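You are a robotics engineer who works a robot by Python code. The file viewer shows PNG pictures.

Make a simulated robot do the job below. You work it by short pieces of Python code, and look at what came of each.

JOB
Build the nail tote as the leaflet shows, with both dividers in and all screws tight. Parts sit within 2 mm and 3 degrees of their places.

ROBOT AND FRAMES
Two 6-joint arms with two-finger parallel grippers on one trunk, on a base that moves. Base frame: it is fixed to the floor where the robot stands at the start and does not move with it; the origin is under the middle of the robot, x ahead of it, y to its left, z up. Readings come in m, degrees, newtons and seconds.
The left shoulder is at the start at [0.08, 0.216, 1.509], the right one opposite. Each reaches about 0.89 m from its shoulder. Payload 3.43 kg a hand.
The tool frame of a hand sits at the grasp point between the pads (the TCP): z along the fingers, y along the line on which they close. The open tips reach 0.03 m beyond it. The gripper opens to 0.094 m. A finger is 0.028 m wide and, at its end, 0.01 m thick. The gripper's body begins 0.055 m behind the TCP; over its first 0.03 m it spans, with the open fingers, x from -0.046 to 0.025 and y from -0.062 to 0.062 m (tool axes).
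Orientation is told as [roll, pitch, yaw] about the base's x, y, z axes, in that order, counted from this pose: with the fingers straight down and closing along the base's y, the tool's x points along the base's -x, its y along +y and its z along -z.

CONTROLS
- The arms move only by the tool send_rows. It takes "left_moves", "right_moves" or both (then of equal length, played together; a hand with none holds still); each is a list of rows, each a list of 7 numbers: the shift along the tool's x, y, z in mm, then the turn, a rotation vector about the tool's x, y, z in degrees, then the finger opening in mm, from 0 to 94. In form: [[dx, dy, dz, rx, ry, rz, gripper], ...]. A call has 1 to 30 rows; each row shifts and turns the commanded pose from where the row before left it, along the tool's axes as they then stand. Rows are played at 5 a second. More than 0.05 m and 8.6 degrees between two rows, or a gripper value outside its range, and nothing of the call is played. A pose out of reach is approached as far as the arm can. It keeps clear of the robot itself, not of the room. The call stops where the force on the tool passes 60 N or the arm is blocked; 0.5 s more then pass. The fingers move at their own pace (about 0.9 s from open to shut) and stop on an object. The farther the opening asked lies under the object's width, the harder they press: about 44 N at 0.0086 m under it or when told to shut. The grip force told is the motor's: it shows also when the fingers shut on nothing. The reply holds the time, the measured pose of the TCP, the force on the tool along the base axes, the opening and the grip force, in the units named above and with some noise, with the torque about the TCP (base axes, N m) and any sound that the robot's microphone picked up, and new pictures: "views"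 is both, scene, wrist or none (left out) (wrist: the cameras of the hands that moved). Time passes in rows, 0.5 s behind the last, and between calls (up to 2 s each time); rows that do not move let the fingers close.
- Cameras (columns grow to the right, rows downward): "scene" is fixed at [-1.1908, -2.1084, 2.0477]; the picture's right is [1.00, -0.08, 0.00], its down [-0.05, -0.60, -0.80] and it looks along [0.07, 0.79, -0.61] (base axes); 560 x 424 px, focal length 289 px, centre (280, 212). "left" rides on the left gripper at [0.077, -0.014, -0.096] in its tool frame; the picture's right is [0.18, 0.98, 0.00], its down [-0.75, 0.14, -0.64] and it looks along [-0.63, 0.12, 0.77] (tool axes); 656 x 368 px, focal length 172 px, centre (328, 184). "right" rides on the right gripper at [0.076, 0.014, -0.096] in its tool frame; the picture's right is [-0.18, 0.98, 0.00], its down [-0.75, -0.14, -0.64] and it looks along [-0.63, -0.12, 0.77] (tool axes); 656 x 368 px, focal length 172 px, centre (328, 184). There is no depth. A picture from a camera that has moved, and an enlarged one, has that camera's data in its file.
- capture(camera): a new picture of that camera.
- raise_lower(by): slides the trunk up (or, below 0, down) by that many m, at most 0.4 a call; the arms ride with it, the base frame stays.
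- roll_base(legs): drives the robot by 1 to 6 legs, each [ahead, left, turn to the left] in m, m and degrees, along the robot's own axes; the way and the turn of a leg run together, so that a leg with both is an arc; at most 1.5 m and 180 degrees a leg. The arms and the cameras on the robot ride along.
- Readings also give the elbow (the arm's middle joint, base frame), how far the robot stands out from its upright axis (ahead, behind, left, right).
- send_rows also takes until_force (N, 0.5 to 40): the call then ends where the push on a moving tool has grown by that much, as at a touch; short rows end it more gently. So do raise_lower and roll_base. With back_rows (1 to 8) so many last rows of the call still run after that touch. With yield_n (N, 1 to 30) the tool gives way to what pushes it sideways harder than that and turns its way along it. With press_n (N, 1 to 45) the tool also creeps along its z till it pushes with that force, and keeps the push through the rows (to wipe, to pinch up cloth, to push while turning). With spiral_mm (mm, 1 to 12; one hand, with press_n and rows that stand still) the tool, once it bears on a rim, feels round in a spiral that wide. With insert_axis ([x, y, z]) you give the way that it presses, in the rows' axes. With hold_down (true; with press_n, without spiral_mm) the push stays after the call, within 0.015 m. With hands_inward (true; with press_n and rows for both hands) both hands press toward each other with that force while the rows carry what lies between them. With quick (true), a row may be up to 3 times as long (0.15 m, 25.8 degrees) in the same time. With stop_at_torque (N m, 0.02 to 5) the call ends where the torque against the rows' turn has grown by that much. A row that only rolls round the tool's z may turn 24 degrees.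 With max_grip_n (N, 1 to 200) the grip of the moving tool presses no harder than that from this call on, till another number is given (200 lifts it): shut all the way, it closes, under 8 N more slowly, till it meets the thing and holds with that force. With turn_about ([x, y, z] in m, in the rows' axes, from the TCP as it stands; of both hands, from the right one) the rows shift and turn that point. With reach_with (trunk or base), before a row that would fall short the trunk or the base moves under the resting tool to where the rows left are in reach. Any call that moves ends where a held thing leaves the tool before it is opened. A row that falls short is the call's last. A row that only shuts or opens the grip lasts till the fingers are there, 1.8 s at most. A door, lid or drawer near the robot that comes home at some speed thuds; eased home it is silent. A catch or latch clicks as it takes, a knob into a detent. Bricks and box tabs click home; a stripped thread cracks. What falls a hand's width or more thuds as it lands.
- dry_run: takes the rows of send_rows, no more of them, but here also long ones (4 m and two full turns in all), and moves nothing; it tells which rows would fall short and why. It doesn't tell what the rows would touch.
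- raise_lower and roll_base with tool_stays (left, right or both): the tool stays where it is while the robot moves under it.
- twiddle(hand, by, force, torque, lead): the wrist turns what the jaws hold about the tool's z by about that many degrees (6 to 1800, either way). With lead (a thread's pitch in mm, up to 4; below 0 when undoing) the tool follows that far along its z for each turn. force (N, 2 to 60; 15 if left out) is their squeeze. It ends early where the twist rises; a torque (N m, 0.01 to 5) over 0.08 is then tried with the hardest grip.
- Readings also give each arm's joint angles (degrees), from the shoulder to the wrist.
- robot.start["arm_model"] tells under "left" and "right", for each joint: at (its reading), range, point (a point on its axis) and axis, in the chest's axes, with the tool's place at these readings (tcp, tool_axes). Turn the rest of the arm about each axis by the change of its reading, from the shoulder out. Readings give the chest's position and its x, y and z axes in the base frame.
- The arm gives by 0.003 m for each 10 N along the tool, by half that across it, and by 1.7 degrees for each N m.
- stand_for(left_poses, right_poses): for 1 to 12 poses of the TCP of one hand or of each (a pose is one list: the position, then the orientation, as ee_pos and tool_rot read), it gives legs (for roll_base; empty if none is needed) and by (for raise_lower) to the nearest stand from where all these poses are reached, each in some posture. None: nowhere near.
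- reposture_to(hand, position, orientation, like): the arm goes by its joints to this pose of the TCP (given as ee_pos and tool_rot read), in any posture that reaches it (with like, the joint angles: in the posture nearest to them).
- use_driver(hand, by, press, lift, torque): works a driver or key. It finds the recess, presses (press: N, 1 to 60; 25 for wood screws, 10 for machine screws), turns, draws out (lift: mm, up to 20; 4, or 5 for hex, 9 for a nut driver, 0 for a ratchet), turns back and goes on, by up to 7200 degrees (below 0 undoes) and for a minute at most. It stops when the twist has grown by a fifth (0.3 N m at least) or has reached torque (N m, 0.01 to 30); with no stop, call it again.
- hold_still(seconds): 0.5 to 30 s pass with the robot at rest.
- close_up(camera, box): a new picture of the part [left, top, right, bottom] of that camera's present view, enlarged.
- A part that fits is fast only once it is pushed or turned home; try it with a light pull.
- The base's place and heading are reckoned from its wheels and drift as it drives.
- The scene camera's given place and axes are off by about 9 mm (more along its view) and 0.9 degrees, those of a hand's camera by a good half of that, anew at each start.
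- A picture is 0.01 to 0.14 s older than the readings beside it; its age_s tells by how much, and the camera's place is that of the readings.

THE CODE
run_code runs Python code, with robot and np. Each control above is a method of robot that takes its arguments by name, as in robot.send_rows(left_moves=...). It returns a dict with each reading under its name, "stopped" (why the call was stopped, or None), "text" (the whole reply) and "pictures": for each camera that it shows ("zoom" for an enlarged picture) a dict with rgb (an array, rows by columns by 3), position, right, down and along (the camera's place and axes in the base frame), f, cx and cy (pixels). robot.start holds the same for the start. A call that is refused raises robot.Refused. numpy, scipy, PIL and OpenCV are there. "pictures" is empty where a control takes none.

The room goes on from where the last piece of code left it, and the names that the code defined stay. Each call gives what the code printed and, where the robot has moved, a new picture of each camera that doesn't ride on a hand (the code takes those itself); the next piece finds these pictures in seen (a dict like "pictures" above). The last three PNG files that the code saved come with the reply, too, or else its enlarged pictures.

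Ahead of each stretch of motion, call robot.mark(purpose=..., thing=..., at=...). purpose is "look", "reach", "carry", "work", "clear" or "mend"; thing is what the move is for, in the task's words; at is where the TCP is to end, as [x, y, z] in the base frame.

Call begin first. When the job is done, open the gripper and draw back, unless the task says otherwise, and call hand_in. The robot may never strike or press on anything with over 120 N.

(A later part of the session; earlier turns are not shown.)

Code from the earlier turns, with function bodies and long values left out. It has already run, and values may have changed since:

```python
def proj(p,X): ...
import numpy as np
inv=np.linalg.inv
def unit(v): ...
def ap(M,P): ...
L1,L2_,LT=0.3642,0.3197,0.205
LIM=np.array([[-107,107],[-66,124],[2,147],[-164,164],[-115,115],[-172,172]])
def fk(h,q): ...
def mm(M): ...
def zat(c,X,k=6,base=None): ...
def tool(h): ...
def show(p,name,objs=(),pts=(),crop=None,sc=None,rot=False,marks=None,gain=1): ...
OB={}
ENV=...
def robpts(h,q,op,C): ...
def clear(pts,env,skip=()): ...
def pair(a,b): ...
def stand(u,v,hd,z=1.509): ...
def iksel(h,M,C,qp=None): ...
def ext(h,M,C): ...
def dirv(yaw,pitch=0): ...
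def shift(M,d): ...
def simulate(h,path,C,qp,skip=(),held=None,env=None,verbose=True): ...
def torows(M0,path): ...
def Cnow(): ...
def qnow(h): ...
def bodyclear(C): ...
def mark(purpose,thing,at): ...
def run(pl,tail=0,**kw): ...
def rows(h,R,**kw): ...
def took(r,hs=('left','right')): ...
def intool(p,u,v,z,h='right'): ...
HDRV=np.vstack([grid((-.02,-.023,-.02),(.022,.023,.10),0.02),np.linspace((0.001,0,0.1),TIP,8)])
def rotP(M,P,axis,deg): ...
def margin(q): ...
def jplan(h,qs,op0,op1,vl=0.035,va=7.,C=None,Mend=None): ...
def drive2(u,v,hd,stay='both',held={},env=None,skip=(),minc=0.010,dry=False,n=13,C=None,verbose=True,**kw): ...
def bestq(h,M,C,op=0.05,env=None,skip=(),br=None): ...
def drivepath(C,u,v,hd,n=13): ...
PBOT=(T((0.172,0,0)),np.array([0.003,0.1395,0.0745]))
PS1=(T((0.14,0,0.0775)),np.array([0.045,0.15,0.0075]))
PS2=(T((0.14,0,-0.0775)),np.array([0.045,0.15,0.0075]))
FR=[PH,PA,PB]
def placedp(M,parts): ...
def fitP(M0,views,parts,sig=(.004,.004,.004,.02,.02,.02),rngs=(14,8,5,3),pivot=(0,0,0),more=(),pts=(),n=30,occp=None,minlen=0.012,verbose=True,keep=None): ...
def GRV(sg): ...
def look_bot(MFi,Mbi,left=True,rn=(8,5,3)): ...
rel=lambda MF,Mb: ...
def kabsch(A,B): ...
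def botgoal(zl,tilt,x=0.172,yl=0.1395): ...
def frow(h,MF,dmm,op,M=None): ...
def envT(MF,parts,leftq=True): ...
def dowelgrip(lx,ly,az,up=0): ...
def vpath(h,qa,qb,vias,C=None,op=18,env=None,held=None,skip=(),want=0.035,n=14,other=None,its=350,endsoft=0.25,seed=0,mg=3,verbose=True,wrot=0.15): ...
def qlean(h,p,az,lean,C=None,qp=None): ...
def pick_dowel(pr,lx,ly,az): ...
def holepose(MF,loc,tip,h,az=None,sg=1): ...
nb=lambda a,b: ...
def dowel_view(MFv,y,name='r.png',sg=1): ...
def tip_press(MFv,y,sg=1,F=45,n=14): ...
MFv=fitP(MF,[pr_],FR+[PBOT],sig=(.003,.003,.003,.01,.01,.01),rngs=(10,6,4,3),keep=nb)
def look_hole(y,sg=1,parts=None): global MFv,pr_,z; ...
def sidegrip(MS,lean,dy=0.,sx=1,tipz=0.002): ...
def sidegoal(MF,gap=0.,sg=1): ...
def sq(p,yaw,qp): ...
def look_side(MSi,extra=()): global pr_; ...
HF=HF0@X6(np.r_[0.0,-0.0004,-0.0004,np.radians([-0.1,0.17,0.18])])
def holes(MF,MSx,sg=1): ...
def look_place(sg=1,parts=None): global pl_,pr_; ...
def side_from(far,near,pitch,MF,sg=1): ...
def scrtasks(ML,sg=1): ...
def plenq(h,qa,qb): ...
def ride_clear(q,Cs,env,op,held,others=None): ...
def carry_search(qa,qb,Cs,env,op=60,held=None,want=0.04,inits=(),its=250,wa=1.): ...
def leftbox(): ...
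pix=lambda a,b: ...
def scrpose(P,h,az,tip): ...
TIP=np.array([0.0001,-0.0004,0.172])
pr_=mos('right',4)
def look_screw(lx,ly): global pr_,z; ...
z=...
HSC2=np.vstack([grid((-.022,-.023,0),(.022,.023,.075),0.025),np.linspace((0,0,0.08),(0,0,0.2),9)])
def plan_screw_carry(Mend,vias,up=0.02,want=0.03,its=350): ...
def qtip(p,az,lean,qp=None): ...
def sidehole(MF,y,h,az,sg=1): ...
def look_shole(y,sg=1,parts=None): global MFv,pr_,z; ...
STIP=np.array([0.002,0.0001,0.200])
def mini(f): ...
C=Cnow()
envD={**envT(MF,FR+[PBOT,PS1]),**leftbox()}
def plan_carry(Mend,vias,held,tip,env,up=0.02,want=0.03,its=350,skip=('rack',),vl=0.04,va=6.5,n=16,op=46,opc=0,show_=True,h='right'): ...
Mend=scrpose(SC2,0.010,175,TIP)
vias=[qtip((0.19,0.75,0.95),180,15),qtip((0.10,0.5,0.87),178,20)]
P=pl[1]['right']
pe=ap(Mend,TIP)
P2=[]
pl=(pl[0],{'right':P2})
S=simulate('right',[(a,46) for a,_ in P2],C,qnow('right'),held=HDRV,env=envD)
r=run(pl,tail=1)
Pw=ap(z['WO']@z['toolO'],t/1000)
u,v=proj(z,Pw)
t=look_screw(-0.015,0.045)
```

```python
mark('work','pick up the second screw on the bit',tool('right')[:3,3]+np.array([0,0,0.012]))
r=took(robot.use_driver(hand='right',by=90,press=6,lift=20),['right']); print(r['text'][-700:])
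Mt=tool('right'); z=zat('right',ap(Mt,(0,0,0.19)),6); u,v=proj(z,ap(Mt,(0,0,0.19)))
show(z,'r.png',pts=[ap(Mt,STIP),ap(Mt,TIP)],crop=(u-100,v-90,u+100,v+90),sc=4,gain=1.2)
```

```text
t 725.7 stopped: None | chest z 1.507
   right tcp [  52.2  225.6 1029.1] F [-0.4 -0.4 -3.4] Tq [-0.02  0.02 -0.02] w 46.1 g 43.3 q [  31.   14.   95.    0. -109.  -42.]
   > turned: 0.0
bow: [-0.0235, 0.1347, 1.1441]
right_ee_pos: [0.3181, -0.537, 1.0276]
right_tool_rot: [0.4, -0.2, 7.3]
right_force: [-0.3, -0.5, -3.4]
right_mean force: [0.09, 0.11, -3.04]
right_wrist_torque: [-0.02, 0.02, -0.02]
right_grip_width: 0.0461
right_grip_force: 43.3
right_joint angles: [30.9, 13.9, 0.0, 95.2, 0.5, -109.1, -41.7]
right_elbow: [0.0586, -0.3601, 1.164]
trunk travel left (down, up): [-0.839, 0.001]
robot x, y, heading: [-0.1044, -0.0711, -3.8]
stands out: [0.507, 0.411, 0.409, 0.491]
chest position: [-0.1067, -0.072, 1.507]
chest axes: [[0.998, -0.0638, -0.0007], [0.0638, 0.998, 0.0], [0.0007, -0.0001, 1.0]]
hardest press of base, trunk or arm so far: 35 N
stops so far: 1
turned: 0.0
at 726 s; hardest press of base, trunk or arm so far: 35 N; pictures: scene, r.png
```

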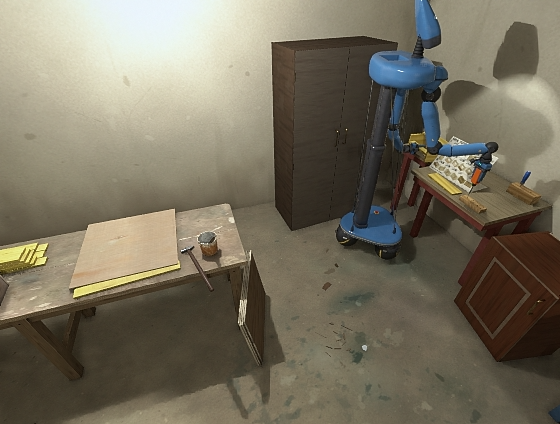

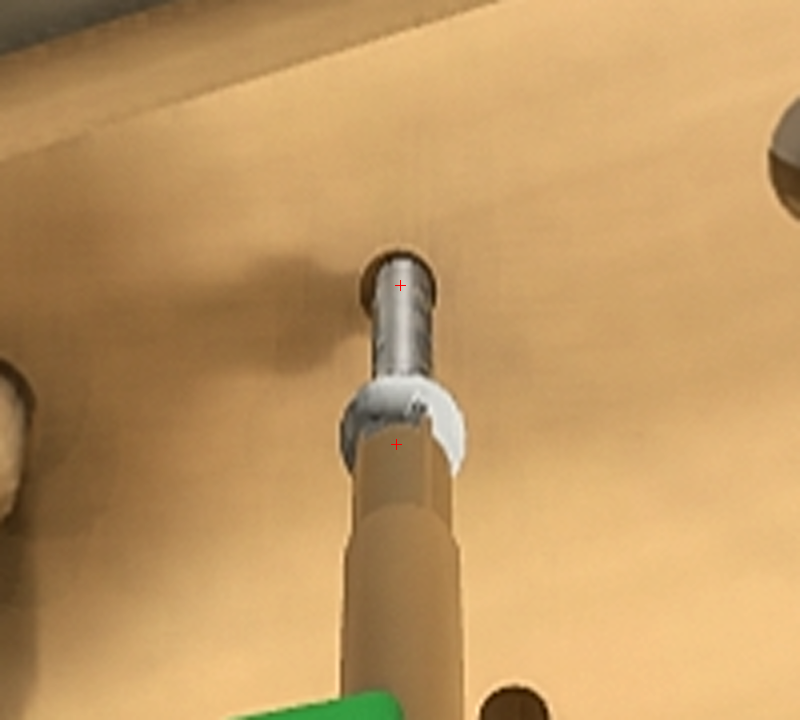

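```python
C=Cnow(); MF=tool('left')@HF; print(mm(MF), LT, LIM)
envD={**envT(MF,FR+[PBOT,PS1]),**leftbox()}
Ml=tool('left')
res=[]
for u in (-0.22,-0.20,-0.18,-0.16):
  for v in (0.78,0.80,0.82,0.84,0.86):
    for hd in (0,5,10,15,20):
        Cs=stand(u,v,hd,1.507)
        bc=bodyclear(Cs)[0]
        if bc<0.015: continue
        best=None
        for az in (140,160,180,200):
            Ms=[sidehole(MF,0.1425,h,az) for h in (0.012,-0.031)]
            qs=[bestq('right',M,Cs,0.046,envD,br=-1) for M in Ms]
            if not all(qs): continue
            sc=min(min(q[1] for q in qs), (0.675-max(ext('right',M,Cs) for M in Ms))*400)
            if best is None or sc>best[0]: best=(round(sc,1),az,np.round(qs[0][0]).tolist(),min(q[2] for q in qs))
        ql=iksel('left',Ml,Cs,qnow('left'))
        if best and ql is not None: res.append((best[0],(u,v,hd),round(bc,3),best[1:],np.round(ql).tolist(),round(margin(ql),1)))
res.sort(key=lambda x:-x[0])
for x in res[:40]: print(x)
```

```text
[232.06 963.26 876.99   0.01   0.38  -8.37] 0.205 [[ -54  107]
 [ -66  124]
 [   2  147]
 [-164  164]
 [-115  115]
 [-172  172]]
(np.float64(8.6), (-0.2, 0.82, 15), 0.068, (140, [-31.0, 54.0, 52.0, 0.0, -106.0, 86.0], (0.139, ('fing', 't4'))), [-30.0, 3.0, 36.0, 8.0, 51.0, -95.0], np.float64(10.7))
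(np.float64(8.5), (-0.22, 0.84, 15), 0.058, (140, [-28.0, 54.0, 52.0, 0.0, -106.0, 83.0], (0.139, ('fing', 't4'))), [-33.0, 9.0, 27.0, 12.0, 54.0, -97.0], np.float64(16.3))
(np.float64(8.3), (-0.16, 0.86, 0), 0.061, (140, [-44.0, 54.0, 52.0, 0.0, -106.0, 84.0], (0.139, ('fing', 't4'))), [-35.0, -10.0, 51.0, 33.0, 54.0, -111.0], 19.5)
(8.2, (-0.18, 0.78, 20), 0.039, (200, [-30.0, 54.0, 53.0, 0.0, -107.0, 30.0], (0.139, ('fing', 't4'))), [-25.0, 2.0, 38.0, -5.0, 50.0, -87.0], np.float64(11.7))
(np.float64(8.1), (-0.18, 0.8, 15), 0.048, (140, [-34.0, 54.0, 51.0, 0.0, -106.0, 89.0], (0.139, ('fing', 't4'))), [-26.0, -1.0, 42.0, 3.0, 49.0, -92.0], np.float64(11.4))
(8.1, (-0.18, 0.86, 5), 0.057, (200, [-39.0, 54.0, 53.0, 0.0, -107.0, 24.0], (0.139, ('fing', 't4'))), [-34.0, -5.0, 45.0, 27.0, 52.0, -107.0], np.float64(13.4))
(8.1, (-0.16, 0.84, 5), 0.049, (200, [-41.0, 54.0, 53.0, 0.0, -107.0, 27.0], (0.139, ('fing', 't4'))), [-32.0, -9.0, 49.0, 23.0, 51.0, -105.0], np.float64(19.0))
(7.7, (-0.2, 0.8, 20), 0.059, (200, [-28.0, 53.0, 54.0, 0.0, -107.0, 28.0], (0.139, ('fing', 't4'))), [-29.0, 7.0, 31.0, 1.0, 52.0, -91.0], np.float64(14.4))
(np.float64(7.2), (-0.16, 0.78, 15), 0.028, (140, [-36.0, 55.0, 50.0, 0.0, -106.0, 91.0], (0.139, ('fing', 't4'))), [-21.0, -5.0, 46.0, -4.0, 49.0, -88.0], np.float64(14.5))
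(7.2, (-0.16, 0.82, 10), 0.038, (200, [-38.0, 53.0, 55.0, 0.0, -108.0, 28.0], (0.139, ('fing', 't4'))), [-29.0, -7.0, 48.0, 14.0, 50.0, -99.0], np.float64(16.5))
(7.0, (-0.2, 0.86, 10), 0.047, (200, [-33.0, 53.0, 55.0, 0.0, -108.0, 23.0], (0.139, ('fing', 't4'))), [-35.0, 2.0, 38.0, 22.0, 52.0, -104.0], np.float64(8.3))
(6.9, (-0.18, 0.84, 10), 0.058, (200, [-36.0, 53.0, 55.0, 0.0, -108.0, 26.0], (0.139, ('fing', 't4'))), [-33.0, -3.0, 44.0, 18.0, 51.0, -102.0], np.float64(11.3))
(np.float64(6.5), (-0.2, 0.84, 10), 0.067, (140, [-34.0, 56.0, 49.0, 0.0, -105.0, 84.0], (0.139, ('fing', 't4'))), [-30.0, 0.0, 40.0, 16.0, 51.0, -100.0], np.float64(9.8))
(np.float64(6.4), (-0.18, 0.82, 10), 0.058, (140, [-37.0, 56.0, 49.0, 0.0, -105.0, 87.0], (0.139, ('fing', 't4'))), [-27.0, -4.0, 45.0, 11.0, 49.0, -97.0], np.float64(13.0))
(6.3, (-0.16, 0.8, 15), 0.028, (200, [-35.0, 52.0, 57.0, 0.0, -109.0, 30.0], (0.139, ('fing', 't4'))), [-27.0, -5.0, 46.0, 5.0, 49.0, -93.0], np.float64(13.8))
(np.float64(6.1), (-0.22, 0.86, 10), 0.046, (140, [-32.0, 56.0, 49.0, 0.0, -105.0, 82.0], (0.139, ('fing', 't4'))), [-33.0, 6.0, 32.0, 19.0, 53.0, -101.0], np.float64(11.5))
(5.9, (-0.22, 0.86, 15), 0.038, (200, [-27.0, 51.0, 57.0, 0.0, -109.0, 22.0], (0.139, ('fing', 't4'))), [-37.0, 12.0, 23.0, 16.0, 56.0, -99.0], 16.9)
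(5.9, (-0.18, 0.82, 15), 0.048, (200, [-32.0, 51.0, 58.0, 0.0, -109.0, 27.0], (0.139, ('fing', 't4'))), [-31.0, -1.0, 41.0, 10.0, 50.0, -96.0], np.float64(9.9))
(np.float64(5.8), (-0.16, 0.8, 10), 0.038, (140, [-39.0, 56.0, 48.0, 0.0, -105.0, 89.0], (0.139, ('fing', 't4'))), [-22.0, -8.0, 49.0, 5.0, 49.0, -93.0], np.float64(17.0))
(5.7, (-0.2, 0.84, 15), 0.059, (200, [-30.0, 51.0, 58.0, 0.0, -109.0, 25.0], (0.139, ('fing', 't4'))), [-34.0, 4.0, 34.0, 14.0, 52.0, -99.0], np.float64(9.6))
(5.4, (-0.16, 0.78, 20), 0.019, (200, [-32.0, 51.0, 58.0, 0.0, -110.0, 32.0], (0.139, ('fing', 't4'))), [-25.0, -2.0, 42.0, -4.0, 49.0, -87.0], np.float64(11.6))
(np.float64(5.3), (-0.22, 0.8, 20), 0.079, (140, [-26.0, 56.0, 48.0, 0.0, -104.0, 86.0], (0.139, ('fing', 't4'))), [-29.0, 14.0, 20.0, 0.0, 56.0, -90.0], 17.9)
(5.0, (-0.16, 0.86, 5), 0.049, (200, [-40.0, 51.0, 59.0, 0.0, -110.0, 25.0], (0.139, ('fing', 't4'))), [-38.0, -7.0, 48.0, 31.0, 53.0, -109.0], 16.4)
(4.9, (-0.18, 0.8, 20), 0.039, (200, [-29.0, 50.0, 60.0, 0.0, -110.0, 29.0], (0.139, ('fing', 't4'))), [-30.0, 2.0, 37.0, 2.0, 50.0, -91.0], np.float64(10.2))
(np.float64(4.8), (-0.2, 0.78, 20), 0.059, (140, [-29.0, 57.0, 47.0, 0.0, -104.0, 89.0], (0.139, ('fing', 't4'))), [-25.0, 6.0, 32.0, -5.0, 52.0, -87.0], np.float64(15.8))
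(4.6, (-0.2, 0.82, 20), 0.059, (200, [-26.0, 50.0, 60.0, 0.0, -110.0, 26.0], (0.139, ('fing', 't4'))), [-34.0, 8.0, 29.0, 7.0, 53.0, -94.0], np.float64(13.6))
(np.float64(4.5), (-0.18, 0.84, 5), 0.069, (140, [-40.0, 57.0, 47.0, 0.0, -104.0, 85.0], (0.139, ('fing', 't4'))), [-29.0, -6.0, 47.0, 20.0, 51.0, -103.0], np.float64(15.4))
(np.float64(4.3), (-0.2, 0.86, 5), 0.056, (140, [-38.0, 57.0, 46.0, 0.0, -104.0, 83.0], (0.139, ('fing', 't4'))), [-32.0, -2.0, 42.0, 23.0, 52.0, -105.0], np.float64(10.5))
(np.float64(4.3), (-0.16, 0.82, 5), 0.049, (140, [-43.0, 57.0, 46.0, 0.0, -104.0, 88.0], (0.139, ('fing', 't4'))), [-25.0, -10.0, 50.0, 15.0, 50.0, -100.0], np.float64(19.4))
(4.0, (-0.18, 0.86, 10), 0.048, (200, [-34.0, 49.0, 61.0, 0.0, -111.0, 24.0], (0.139, ('fing', 't4'))), [-38.0, -1.0, 42.0, 25.0, 52.0, -106.0], np.float64(9.1))
(4.0, (-0.16, 0.84, 10), 0.038, (200, [-37.0, 50.0, 61.0, 0.0, -111.0, 27.0], (0.139, ('fing', 't4'))), [-35.0, -6.0, 47.0, 21.0, 51.0, -104.0], np.float64(15.1))
(3.2, (-0.16, 0.82, 15), 0.028, (200, [-34.0, 49.0, 63.0, 0.0, -112.0, 29.0], (0.139, ('fing', 't4'))), [-33.0, -4.0, 45.0, 12.0, 50.0, -98.0], np.float64(12.5))
(np.float64(3.1), (-0.22, 0.82, 15), 0.078, (140, [-30.0, 58.0, 44.0, 0.0, -103.0, 85.0], (0.139, ('fing', 't4'))), [-29.0, 8.0, 30.0, 6.0, 53.0, -94.0], np.float64(16.1))
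(np.float64(2.9), (-0.2, 0.8, 15), 0.068, (140, [-32.0, 58.0, 44.0, 0.0, -102.0, 87.0], (0.139, ('fing', 't4'))), [-25.0, 2.0, 37.0, 2.0, 50.0, -91.0], np.float64(12.1))
(2.9, (-0.2, 0.86, 15), 0.04, (200, [-28.0, 48.0, 63.0, 0.0, -112.0, 24.0], (0.139, ('fing', 't4'))), [-39.0, 6.0, 32.0, 19.0, 53.0, -102.0], np.float64(9.1))
(2.9, (-0.18, 0.84, 15), 0.048, (200, [-31.0, 48.0, 63.0, 0.0, -112.0, 26.0], (0.139, ('fing', 't4'))), [-36.0, 1.0, 39.0, 16.0, 51.0, -101.0], np.float64(8.2))
(np.float64(2.8), (-0.16, 0.84, 0), 0.061, (140, [-46.0, 58.0, 44.0, 0.0, -102.0, 86.0], (0.139, ('fing', 't4'))), [-28.0, -12.0, 52.0, 25.0, 52.0, -106.0], np.float64(21.9))
(np.float64(2.7), (-0.18, 0.86, 0), 0.067, (140, [-43.0, 58.0, 44.0, 0.0, -102.0, 83.0], (0.139, ('fing', 't4'))), [-31.0, -8.0, 48.0, 28.0, 53.0, -108.0], np.float64(17.5))
(2.4, (-0.16, 0.8, 20), 0.019, (200, [-30.0, 48.0, 65.0, 0.0, -113.0, 31.0], (0.139, ('fing', 't4'))), [-31.0, -1.0, 42.0, 3.0, 49.0, -92.0], np.float64(10.4))
(np.float64(2.3), (-0.18, 0.78, 15), 0.048, (140, [-35.0, 59.0, 43.0, 0.0, -102.0, 90.0], (0.139, ('fing', 't4'))), [-20.0, -2.0, 42.0, -4.0, 49.0, -87.0], np.float64(12.6))
at 726 s; hardest press of base, trunk or arm so far: 35 N; pictures: none, as the robot has not moved
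```

```python
for n in OB: print(n,mm(OB[n][0]),OB[n][1])
print([ (mm(a),h) for a,h in FR+[PBOT,PS1,PS2]])
print('HF',mm(HF), mm(inv(HF)))
S4=(-0.185,0.795,16); C4=stand(*S4,1.507)
Ml=tool('left'); MF=Ml@HF
qp=iksel('left',Ml,C4,qnow('left')); print(np.round(qp,1))
yax=MF[:3,1].copy(); yax[2]=0; yax=unit(yax); piv=ap(MF,(0.185,0,-0.07))
for th in (0,10,20,30,40,50,60,70,80,90):
    M=rotP(MF,piv,yax,th)
    if th>70: M=shift(M,-dirv(-8.4)*(th-70)*0.0035+np.array([0,0,(th-70)*0.001]))
    Mt=M@inv(HF); q=iksel('left',Mt,C4,qp)
    print(th,np.round(Mt[:3,3],3),None if q is None else (np.round(q),round(margin(q),1)),round(ext('left',Mt,C4),3))
    if q is not None: qp=q.copy(); qp[3]=0; qp[5]=-90
```

```text
endA [485.4  380.12 808.81   0.     0.     2.26] [0.07   0.105  0.0075]
endB [ 485.95 1187.3   807.5     0.      0.     48.3 ] [0.07   0.105  0.0075]
side1 [ 85.21 474.51 807.6    0.     0.    -5.56] [0.045  0.15   0.0076]
side2 [471.8 788.6 807.5   0.    0.   -3.9] [0.045  0.15   0.0075]
handle [370.3  951.83 935.09  73.68 -61.81 -61.29] [0.025 0.135 0.009]
bottom [275.08  32.56 803.35   0.     0.    -8.55] [0.1395 0.0745 0.003 ]
div1 [ 334.04 1083.32  803.19    0.      0.     22.49] [0.032  0.0745 0.003 ]
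div2 [307.58 875.58 803.07   0.     0.    -0.16] [0.032  0.0745 0.003 ]
rack [ 64.9  181.81 815.52   0.     0.    -0.1 ] [0.03   0.0901 0.0155]
holder [494.06 145.69 834.74   0.     0.    -1.53] [0.035  0.0951 0.0347]
bench1 [308.5 378.5 783.    0.    0.    0. ] [0.3085 0.3785 0.015 ]
bench2 [429. 987. 783.   0.   0.   0.] [0.188 0.23  0.015]
[(array([0., 0., 0., 0., 0., 0.]), array([0.025, 0.135, 0.009])), (array([  80. , -142.5,    0. ,    0. ,    0. ,    0. ]), array([0.105 , 0.0075, 0.07  ])), (array([ 80. , 142.5,   0. ,   0. ,   0. ,   0. ]), array([0.105 , 0.0075, 0.07  ])), (array([172.,   0.,   0.,   0.,   0.,   0.]), array([0.003 , 0.1395, 0.0745])), (array([140. ,   0. ,  77.5,   0. ,   0. ,   0. ]), array([0.045 , 0.15  , 0.0075])), (array([140. ,   0. , -77.5,   0. ,   0. ,   0. ]), array([0.045 , 0.15  , 0.0075]))]
HF [  0.92  -0.07 -14.42 -69.36 -69.13 -69.26] [14.42 -0.96  0.08 69.36 69.13 69.26]
[-25.1   0.   40.1   0.8  49.5 -90.5]
0 [0.246 0.96  0.877] (array([-25.,   0.,  40.,   1.,  50., -91.]), np.float64(11.3)) 0.664
10 [0.261 0.958 0.905] (array([-25.,  -8.,  66.,   1.,  22., -91.]), np.float64(17.8)) 0.611
20 [0.28  0.955 0.931] (array([-25., -10.,  80., -31.,  -1., -59.]), np.float64(19.3)) 0.569
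30 [0.304 0.952 0.953] (array([-25.,  -7.,  88.,  -1., -21., -89.]), np.float64(16.3)) 0.542
40 [0.331 0.948 0.97 ] (array([-25.,  -1.,  90.,  -0., -39., -90.]), np.float64(11.4)) 0.534
50 [0.36  0.943 0.982] (array([-25.,   7.,  87.,  -0., -55., -90.]), np.float64(17.5)) 0.546
60 [0.391 0.939 0.989] (array([-25.,  18.,  78.,  -0., -66., -90.]), 29.3) 0.575
70 [0.423 0.934 0.99 ] (array([-25.,  29.,  62.,   0., -72., -90.]), 29.3) 0.62
80 [0.42  0.935 0.996] (array([-25.,  36.,  54.,   0., -80., -90.]), 29.4) 0.64
90 [0.416 0.935 0.996] (array([-25.,  44.,  39.,   0., -84., -90.]), 29.4) 0.666
at 726 s; hardest press of base, trunk or arm so far: 35 N; pictures: none, as the robot has not moved
```

```python
C=Cnow(); Cs=drivepath(C,*S4)
Mfar=sidehole(MF,0.1425,0.022,180)
qr=iksel('right',Mfar,C4,qnow('right')); print(np.round(qr),margin(qr))
for Ct in Cs[::2]:
    M=Ct@fk('right',qr)[3]; pts=robpts('right',qr,0.046,Ct); pts['held']=(ap(M,HSC2),0.0)
    print(ap(M,STIP),clear(pts,envD))
drive2(*S4,stay='left',dry=True,env=ENV)
```

```text
[ -33.   56.   50.    0. -106.   49.] 8.59682114929447
[0.3623 0.7247 0.9832] (0.0384, ('held', 'leaf'))
[0.3774 0.7841 0.9832] (0.0233, ('held', 't4'))
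[0.3868 0.8446 0.9832] (0.0223, ('held', 't4'))
[0.3905 0.9057 0.9832] (0.0223, ('held', 't4'))
[0.3885 0.9669 0.9832] (0.0222, ('held', 't4'))
[0.3807 1.0277 0.9832] (0.0221, ('held', 't4'))
[0.3673 1.0874 0.9832] (0.022, ('held', 't4'))
drive leg [0.077 0.023] 32.3 worst (-0.0029, ('fing', 'leaf'), 'right', np.float64(0.75)) margin (np.float64(11.3), 'left', np.float64(1.0), array([-25.,   0.,  40.,   1.,  50., -91.])) ext 0.664 apart (0.315, ('upper', 'upper')) {'left': array([-25.,   0.,  40.,   1.,  50., -91.]), 'right': array([  31.,   14.,   95.,    0., -109.,  -42.])}
at 726 s; hardest press of base, trunk or arm so far: 35 N; pictures: none, as the robot has not moved
```

```python
def ride_show(qr,Cs,held,tip,env,op=0.046,step=2):
    ql=qnow('left'); Ml=tool('left')
    for Ct in Cs[::step]:
        M=Ct@fk('right',qr)[3]; pts=robpts('right',qr,op,Ct)
        if held is not None: pts['held']=(ap(M,held),0.0)
        ql=iksel('left',Ml,Ct,ql)
        print(ap(M,tip),clear(pts,env),pair(pts,robpts('left',ql,0.022,Ct)))
qr=qtip((0.23,0.73,0.995),180,22); print(np.round(qr),margin(qr))
ride_show(qr,Cs,HSC2,STIP,envD)
Mride=C@fk('right',qr)[3]
vias=[qtip((0.075,0.40,0.875),176,10),qtip((0.12,0.56,0.925),178,22)]
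pl=plan_carry(Mride,vias,HSC2,STIP,envD,up=0.025,vl=0.035,va=5.5)
```

```text
[ -38.   13.  124.    0. -115.   23.] -0.4155838963429517
[0.2303 0.7299 0.9953] (0.0351, ('held', 'leaf')) (0.2066, ('held', 'body'))
[0.2455 0.7768 0.9953] (0.0457, ('held', 'leaf')) (0.1684, ('held', 'body'))
[0.2562 0.825  0.9953] (0.0493, ('held', 't1')) (0.1343, ('held', 'body'))
[0.2623 0.874  0.9953] (0.0615, ('held', 't4')) (0.1085, ('held', 'body'))
[0.2638 0.9233 0.9953] (0.0572, ('held', 'lh')) (0.0958, ('held', 'fing'))
[0.2607 0.9726 0.9953] (0.0571, ('held', 'lh')) (0.0897, ('held', 'body'))
[0.253  1.0213 0.9953] (0.057, ('held', 'lh')) (0.0867, ('held', 'body'))
[  31.   15.   99.    0. -114.  -42.] [ -38.   13.  124.    0. -115.   23.]
vpath cost 0.581 ends 0.054 0.035
right 18 rows; margin -0.4 (17, array([ -38.,   13.,  124.,    0., -115.,   23.])) max step 7 ext 0.509 clear (0.0338, ('held', 'leaf'), 15) end q [ -38.   13.  124.    0. -115.   23.]
[0.051 0.227 0.838] lean 0 4.2 (-0.0121, ('held', 'rack'))
[0.051 0.227 0.854] lean 0 1.4 (0.0041, ('held', 'rack'))
[0.061 0.244 0.854] lean 2 2.0 (0.0036, ('held', 'rack'))
[0.079 0.28  0.855] lean 6 3.2 (0.0073, ('held', 'rack'))
[0.093 0.316 0.861] lean 10 4.4 (0.0427, ('held', 'rack'))
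[0.105 0.353 0.869] lean 13 5.6 (0.0544, ('held', 'side1'))
[0.115 0.39  0.879] lean 16 6.8 (0.0641, ('held', 'side1'))
[0.123 0.427 0.888] lean 18 7.9 (0.0737, ('held', 'side1'))
[0.131 0.464 0.896] lean 20 9.1 (0.0785, ('held', 'leaf'))
[0.139 0.499 0.902] lean 20 10.0 (0.0739, ('held', 'leaf'))
[0.149 0.532 0.908] lean 21 10.4 (0.0672, ('held', 'leaf'))
[0.161 0.564 0.915] lean 21 10.1 (0.0587, ('held', 'leaf'))
[0.176 0.595 0.924] lean 21 8.9 (0.0499, ('held', 'leaf'))
[0.191 0.625 0.937] lean 21 7.2 (0.0422, ('held', 'leaf'))
[0.205 0.655 0.951] lean 22 5.1 (0.0367, ('held', 'leaf'))
[0.217 0.685 0.968] lean 22 2.9 (0.0338, ('held', 'leaf'))
[0.226 0.715 0.986] lean 22 0.7 (0.0339, ('held', 'leaf'))
[0.23  0.73  0.995] lean 22 -0.4 (0.0352, ('held', 'leaf'))
18 every row is in reach
at 726 s; hardest press of base, trunk or arm so far: 35 N; pictures: scene
```

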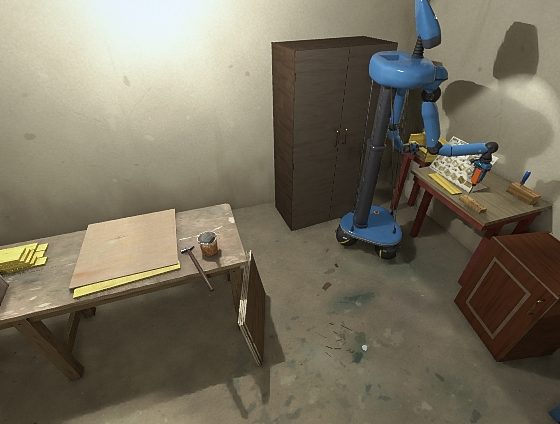

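```python
qr=qtip((0.255,0.76,0.992),180,24); print(np.round(qr),margin(qr))
Mride=C@fk('right',qr)[3]
vias=[qtip((0.075,0.40,0.885),176,12),qtip((0.13,0.58,0.93),178,24)]
pl=plan_carry(Mride,vias,HSC2,STIP,envD,up=0.024,vl=0.035,va=5.5,show_=False)
S=simulate('right',[(a,46) for a,_ in pl[1]['right'][2:]],C,qnow('right'),held=HSC2,env={k:v for k,v in envD.items() if k!='rack'})
print([np.round(ap(a,STIP),3).tolist() for a,_ in pl[1]['right'][:6]])
assert S['margin']>1 and S['clear'][0]>0.025
mark('carry','second screw to the far hole of the front side',Mfar[:3,3])
r=run(pl)
assert not r['stopped']
r=drive2(*S4,stay='left',held={'right':HSC2},env=envT(MF,[]))
print(r['stopped']); print(mm(tool('left')@HF), mm(MF))
t=look_shole(0.1425)
```

```text
[ -40.   15.  120.    0. -111.   25.] 4.488502798661358
[  31.   15.   98.    0. -113.  -42.] [ -40.   15.  120.    0. -111.   25.]
vpath cost 0.686 ends 0.053 0.026
right 21 rows; margin 1.6 (1, array([  31.,   15.,   98.,    0., -113.,  -42.])) max step 9 ext 0.509 clear (0.0237, ('held', 'leaf'), 19) end q [ -40.   15.  120.    0. -111.   25.]
21 every row is in reach
right 19 rows; margin 2.9 (0, array([  31.,   12.,  102.,    2., -112.,  -41.])) max step 9 ext 0.487 clear (0.0237, ('held', 'leaf'), 17) end q [ -40.   15.  120.    0. -111.   25.]
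[[0.051, 0.227, 0.838], [0.051, 0.227, 0.853], [0.059, 0.237, 0.853], [0.074, 0.26, 0.856], [0.09, 0.289, 0.866], [0.102, 0.321, 0.878]]
Traceback (most recent call last):
  File "code303", line 8, in <module>
    assert S['margin']>1 and S['clear'][0]>0.025
           ^^^^^^^^^^^^^^^^^^^^^^^^^^^^^^^^^^^^^
AssertionError
at 726 s; hardest press of base, trunk or arm so far: 35 N; pictures: scene
```

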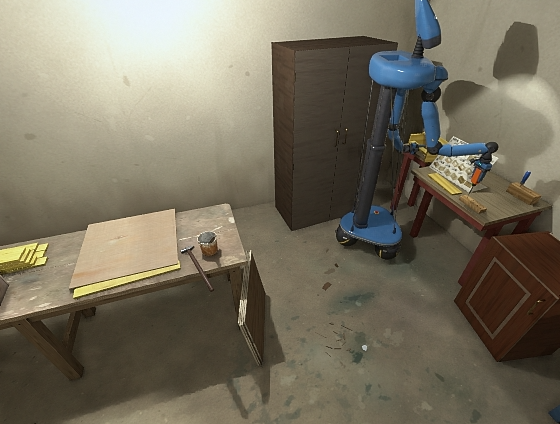

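```python
qr=qtip((0.245,0.755,1.0),180,27); print(np.round(qr),margin(qr))
Mride=C@fk('right',qr)[3]
vias=[qtip((0.075,0.40,0.885),176,12),qtip((0.13,0.58,0.94),178,25)]
pl=plan_carry(Mride,vias,HSC2,STIP,envD,up=0.024,vl=0.035,va=5.5,show_=False)
S=simulate('right',[(a,46) for a,_ in pl[1]['right'][2:]],C,qnow('right'),held=HSC2,env={k:v for k,v in envD.items() if k!='rack'})
print([np.round(ap(a,STIP),3).tolist() for a,_ in pl[1]['right'][:6]])
assert S['margin']>1 and S['clear'][0]>0.025
mark('carry','second screw to the far hole of the front side',Mfar[:3,3])
r=run(pl)
assert not r['stopped']
r=drive2(*S4,stay='left',held={'right':HSC2},env=envT(MF,[]))
print(r['stopped']); print(mm(tool('left')@HF), mm(MF))
t=look_shole(0.1425)
```

```text
[ -40.   11.  125.    0. -109.   26.] 5.817930623630787
[  31.   15.   98.    0. -113.  -42.] [ -40.   11.  125.    0. -109.   26.]
vpath cost 0.609 ends 0.053 0.030
right 19 rows; margin 1.6 (1, array([  31.,   15.,   98.,    0., -113.,  -42.])) max step 7 ext 0.509 clear (0.0273, ('held', 'leaf'), 17) end q [ -40.   11.  125.    0. -109.   26.]
19 every row is in reach
right 17 rows; margin 1.8 (0, array([  30.,   13.,  102.,    2., -113.,  -40.])) max step 7 ext 0.488 clear (0.0273, ('held', 'leaf'), 15) end q [ -40.   11.  125.    0. -109.   26.]
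[[0.051, 0.227, 0.838], [0.051, 0.227, 0.853], [0.061, 0.243, 0.855], [0.077, 0.277, 0.86], [0.091, 0.311, 0.867], [0.102, 0.345, 0.876]]
t 730.0 stopped: None | chest z 1.507
   right tcp [ 165.1  719.3 1179.4] F [ 0.1  0.9 -3.6] Tq [0.   0.02 0.01] w 46.1 g 43.4 q [ -40.   11.  125.    0. -109.   26.]
drive leg [0.077 0.023] 32.3 worst (0.0297, ('held', 'leaf'), 'right', np.float64(0.0)) margin (np.float64(11.3), 'left', np.float64(1.0), array([-25.,  -0.,  41.,   0.,  49., -90.])) ext 0.663 apart (0.0944, ('body', 'held')) {'left': array([-25.,  -0.,  41.,   0.,  49., -90.]), 'right': array([ -40.,   11.,  125.,    0., -109.,   26.])}
t 734.9 stopped: None | chest z 1.507
   left tcp [244.7 958.3 877.5] F [ 0.5 -1.2 -5.3] Tq [ 0.01  0.31 -0.01] w 22.0 g 43.9 q [-25.   0.  40.   1.  50. -91.]
   right tcp [ 202.5  976.1 1178.5] F [-0.1  0.7 -4. ] Tq [-0.04  0.01  0.  ] w 46.1 g 43.8 q [ -40.   11.  125.    0. -109.   26.]
   base now [-183.95  794.85 1507.     -0.01    0.06   15.81]
None
[230.59 961.4  877.45  -0.06   0.26  -8.53] [232.06 963.26 876.99   0.01   0.38  -8.37]
fit n 600 median px 0.16 inliers 0.88
  delta [-1.04 -1.13 -0.67  0.05  0.15  0.29] sd [0.02 0.02 0.04 0.01 0.02 0.01] 
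hole in tool [-88.8 -36.  276. ] axis [-23.51  11.14]
at 735 s; hardest press of base, trunk or arm so far: 35 N; pictures: scene, l.png, r.png
```

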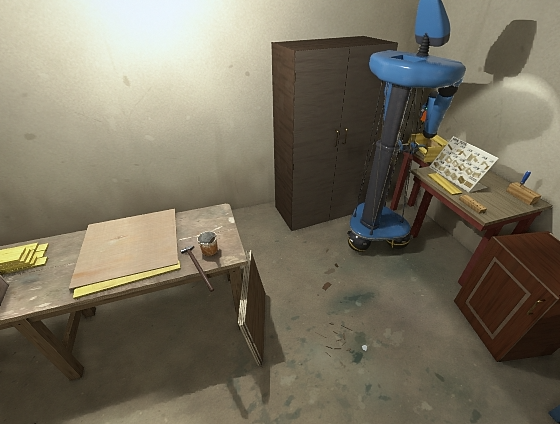

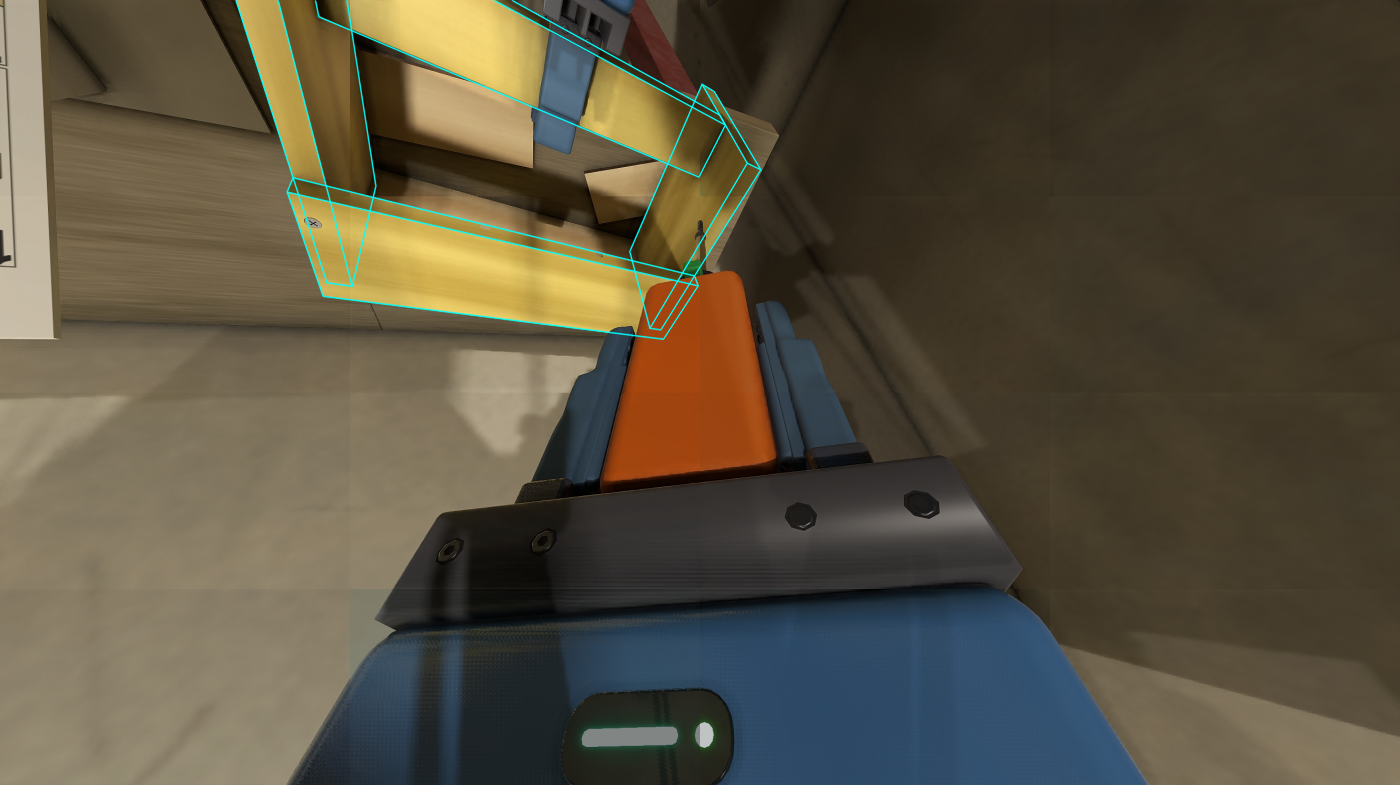

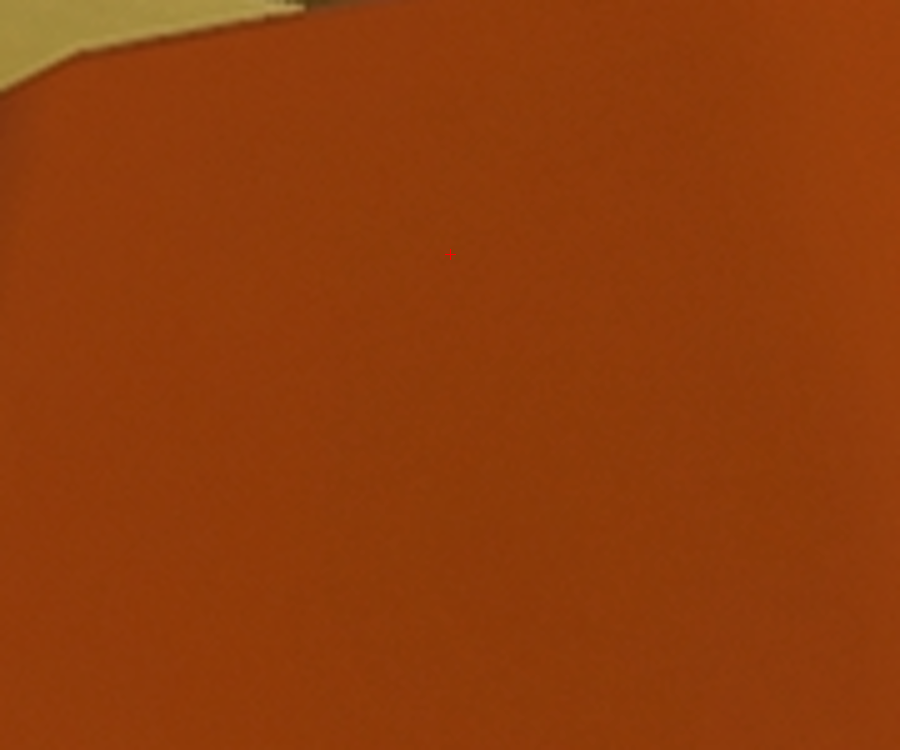

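```python
P=ap(MFv,(0.095,0.1425,0.07)); zl=zat('left',P,6); u,v=proj(zl,P)
show(zl,'l.png',pts=[ap(MFv,(0.095,0.135,0.07))],crop=(u-100,v-80,u+100,v+80),sc=4,gain=1.4)
C=Cnow(); MF=tool('left')@HF
envD={**envT(MFv,FR+[PBOT,PS1]),**leftbox()}
Mfar=sidehole(MFv,0.1425,0.010,180)
Mm=sidehole(MFv,0.1425,0.024,180)
qa=qnow('right'); qb=iksel('right',Mfar,C,qa)
qm=qtip(ap(Mm,STIP)*0.6+0.4*ap(tool('right'),STIP),180,10)
pl=jplan('right',[qa,qm,qb],0,0,vl=0.03,va=5.5)
S=simulate('right',[(a,46) for a,_ in pl[1]['right']],C,qa,held=HSC2,env=envD)
for a,_ in pl[1]['right']: print(ap(a,STIP))
```

```text
right 10 rows; margin -0.7 (5, array([ -36.,   32.,   96.,   -0., -116.,   49.])) max step 15 ext 0.646 clear (0.01, ('held', 't4'), 9) end q [ -33.   55.   51.    0. -106.   49.]
[0.2594 1.0515 0.9967]
[0.2689 1.0554 0.9926]
[0.2784 1.0587 0.99  ]
[0.288  1.0617 0.9889]
[0.2982 1.0645 0.9891]
[0.3095 1.0677 0.99  ]
[0.3242 1.0724 0.9905]
[0.3411 1.079  0.987 ]
[0.3573 1.0844 0.9777]
[0.3643 1.0849 0.9709]
at 735 s; hardest press of base, trunk or arm so far: 35 N; pictures: l.png
```

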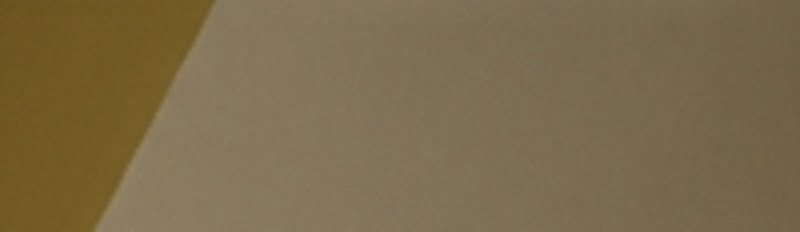

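```python
qm=qtip(ap(Mm,STIP)*0.6+0.4*ap(tool('right'),STIP),180,14)
pl=jplan('right',[qa,qm,qb],0,0,vl=0.03,va=5.5)
S=simulate('right',[(a,46) for a,_ in pl[1]['right']],C,qa,held=HSC2,env=envD)
for a,_ in pl[1]['right']: print(ap(a,STIP))
assert S['margin']>2 and S['clear'][0]>0.007
r=run(pl,tail=1)
t=look_shole(0.1425)
```

```text
right 11 rows; margin 0.9 (5, array([ -36.,   27.,  103.,   -0., -114.,   49.])) max step 15 ext 0.646 clear (0.01, ('held', 't4'), 10) end q [ -33.   55.   51.    0. -106.   49.]
[0.2588 1.0507 0.9981]
[0.2673 1.0534 0.9961]
[0.276  1.056  0.9948]
[0.2851 1.0587 0.9939]
[0.2951 1.0617 0.9932]
[0.3066 1.0657 0.9923]
[0.3211 1.0715 0.9903]
[0.3365 1.0786 0.986 ]
[0.3505 1.0847 0.9801]
[0.3615 1.0867 0.9733]
[0.3643 1.0849 0.9709]
Traceback (most recent call last):
  File "code306", line 6, in <module>
    assert S['margin']>2 and S['clear'][0]>0.007
           ^^^^^^^^^^^^^^^^^^^^^^^^^^^^^^^^^^^^^
AssertionError
at 735 s; hardest press of base, trunk or arm so far: 35 N; pictures: none, as the robot has not moved
```

```python
qm=qtip(ap(Mm,STIP)*0.6+0.4*ap(tool('right'),STIP)-np.array([0,0,0.006]),180,15)
pl=jplan('right',[qa,qm,qb],0,0,vl=0.03,va=5.5)
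S=simulate('right',[(a,46) for a,_ in pl[1]['right']],C,qa,held=HSC2,env=envD)
assert S['margin']>1.5 and S['clear'][0]>0.007
r=run(pl,tail=1)
t=look_shole(0.1425)
```

```text
right 11 rows; margin 2.2 (5, array([ -36.,   26.,  104.,   -0., -113.,   50.])) max step 15 ext 0.646 clear (0.01, ('held', 't4'), 10) end q [ -33.   55.   51.    0. -106.   49.]
t 737.8 stopped: None | chest z 1.507
   right tcp [ 369.4 1085.1 1171.1] F [ 0.5  0.5 -3.4] Tq [0.02 0.04 0.01] w 46.1 g 43.9 q [ -33.   55.   50.    0. -105.   49.]
fit n 579 median px 0.11 inliers 0.85
  delta [ 0.43 -0.3   0.32  0.13  0.2   0.33] sd [0.02 0.03 0.05 0.02 0.02 0.01] 
hole in tool [  2.2  -0.5 209.1] axis [-0.02  0.1 ]
at 738 s; hardest press of base, trunk or arm so far: 35 N; pictures: scene, l.png, r.png
```

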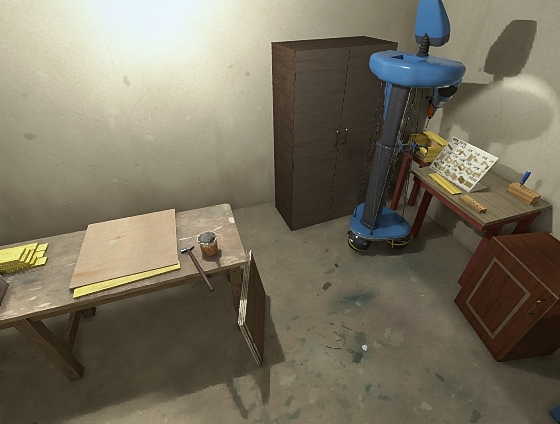

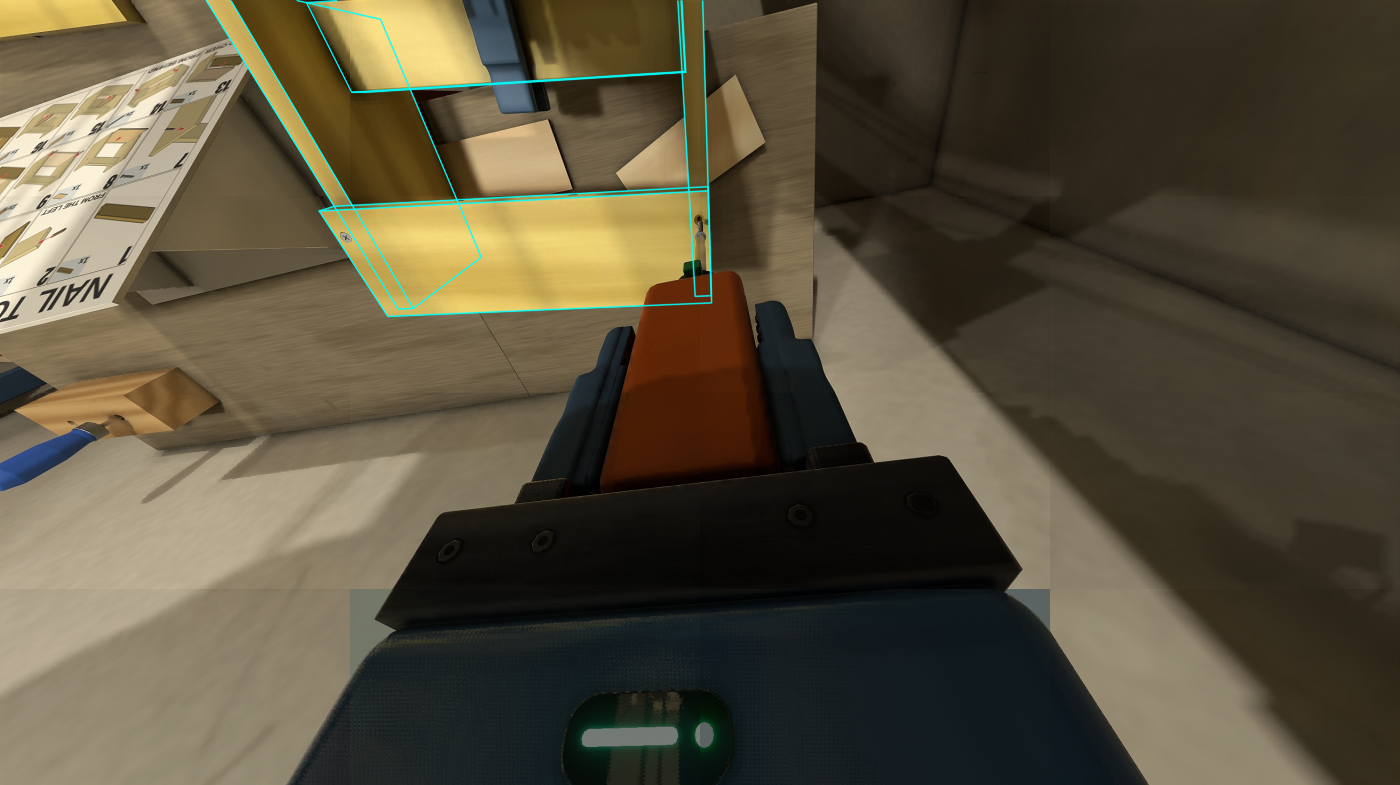

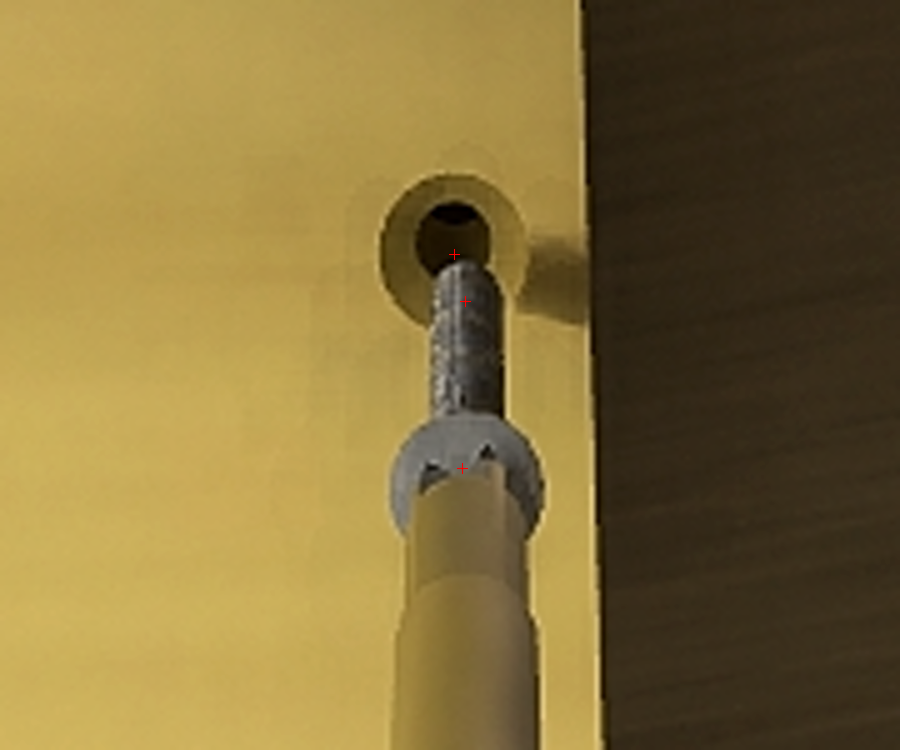

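```python
P=ap(MFv,(0.095,0.1425,0.07)); z=zat('right',P,6); u,v=proj(z,P)
show(z,'r.png',pts=[ap(MFv,(0.095,0.135,0.07)),ap(MFv,(0.095,0.135,0.085)),ap(MFv,(0.095,0.15,0.07)),ap(MFv,(0.095,0.15,0.085))],crop=(u-80,v-50,u+60,v+50),sc=6,gain=1.5)
# fit side alone against frame alone
A=fitP(MFv,[pr_],FR,(0.003,0.003,0.003,0.01,0.01,0.01),(5,4,3),more=placedp(MFv,[PS1])) if False else None
```

```text
at 738 s; hardest press of base, trunk or arm so far: 35 N; pictures: r.png
```

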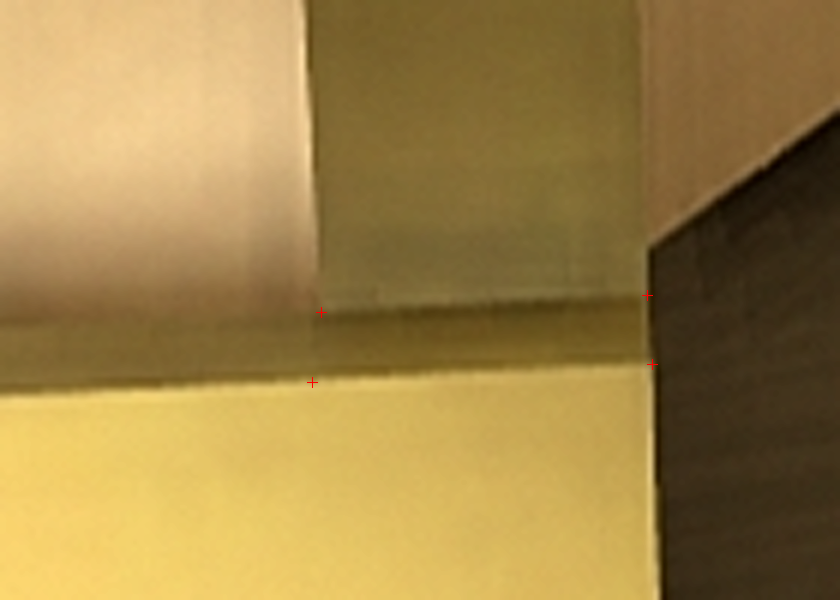

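```python
mark('work','drive the far screw of the front side',tool('right')[:3,3]-np.array([0,0,0.04]))
r=took(robot.use_driver(hand='right',by=3600,press=25,lift=15),['right','left']); print(r['text'][:300]); print(r['text'][-400:])
Mt=tool('right'); P=ap(tool('left')@HF,(0.115,0.1425,0.085)); z=zat('right',P,6); u,v=proj(z,P)
print('tip z',ap(Mt,TIP),'face',P)
show(z,'r.png',pts=[P],crop=(u-90,v-70,u+90,v+70),sc=5,gain=1.1)
```

```text
t 768.3 stopped: the driver has come to a stand: the screw is home, or wants a harder push | chest z 1.507
   right tcp [ 366.7 1084.2 1130.8] F [ 0.6  0.5 -3.1] Tq [ 0.09 -0.06  0.  ] w 46.1 g 44.1 q [ -33.   53.   47.    0. -100.   47.]
   left tcp [244.7 958.1 876.1] F [-1.1 -1.2 -4.1] Tq [ 0.08  0.17 -0.21] w 22.0 g 43.8 q [-25.   0.  40.   1.  50. -91.]
   > turned: 0.0
t: 768.3
left_ee_pos: [0.3468, 0.2184, 0.8775]
left_tool_rot: [89.9, 0.0, -86.1]
left_force: [-0.8, -1.4, -4.1]
left_wrist_torque: [0.04, 0.18, -0.21]
left_grip_width: 0.022
left_grip_force: 43.8
left_joint angles: [-25.3, 0.1, 0.0, 39.7, 1.0, 50.1, -90.6]
left_elbow: [-0.0317, 0.1962, 1.1432]
right
n, up): [-0.839, 0.001]
robot x, y, heading: [-0.0426, -0.0335, 28.3]
stands out: [0.664, 0.399, 0.351, 0.382]
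chest position: [-0.037, -0.0335, 1.507]
chest axes: [[0.8794, 0.476, -0.0008], [-0.476, 0.8794, -0.0001], [0.0006, 0.0004, 1.0]]
hardest press of base, trunk or arm so far: 35 N
stops so far: 1
turned: 0.0
stopped: the driver has come to a stand: the screw is home, or wants a harder push
tip z [0.3658 1.0847 0.9588] face [0.3661 1.0848 0.9605]
at 768 s; hardest press of base, trunk or arm so far: 35 N; pictures: scene, r.png
```

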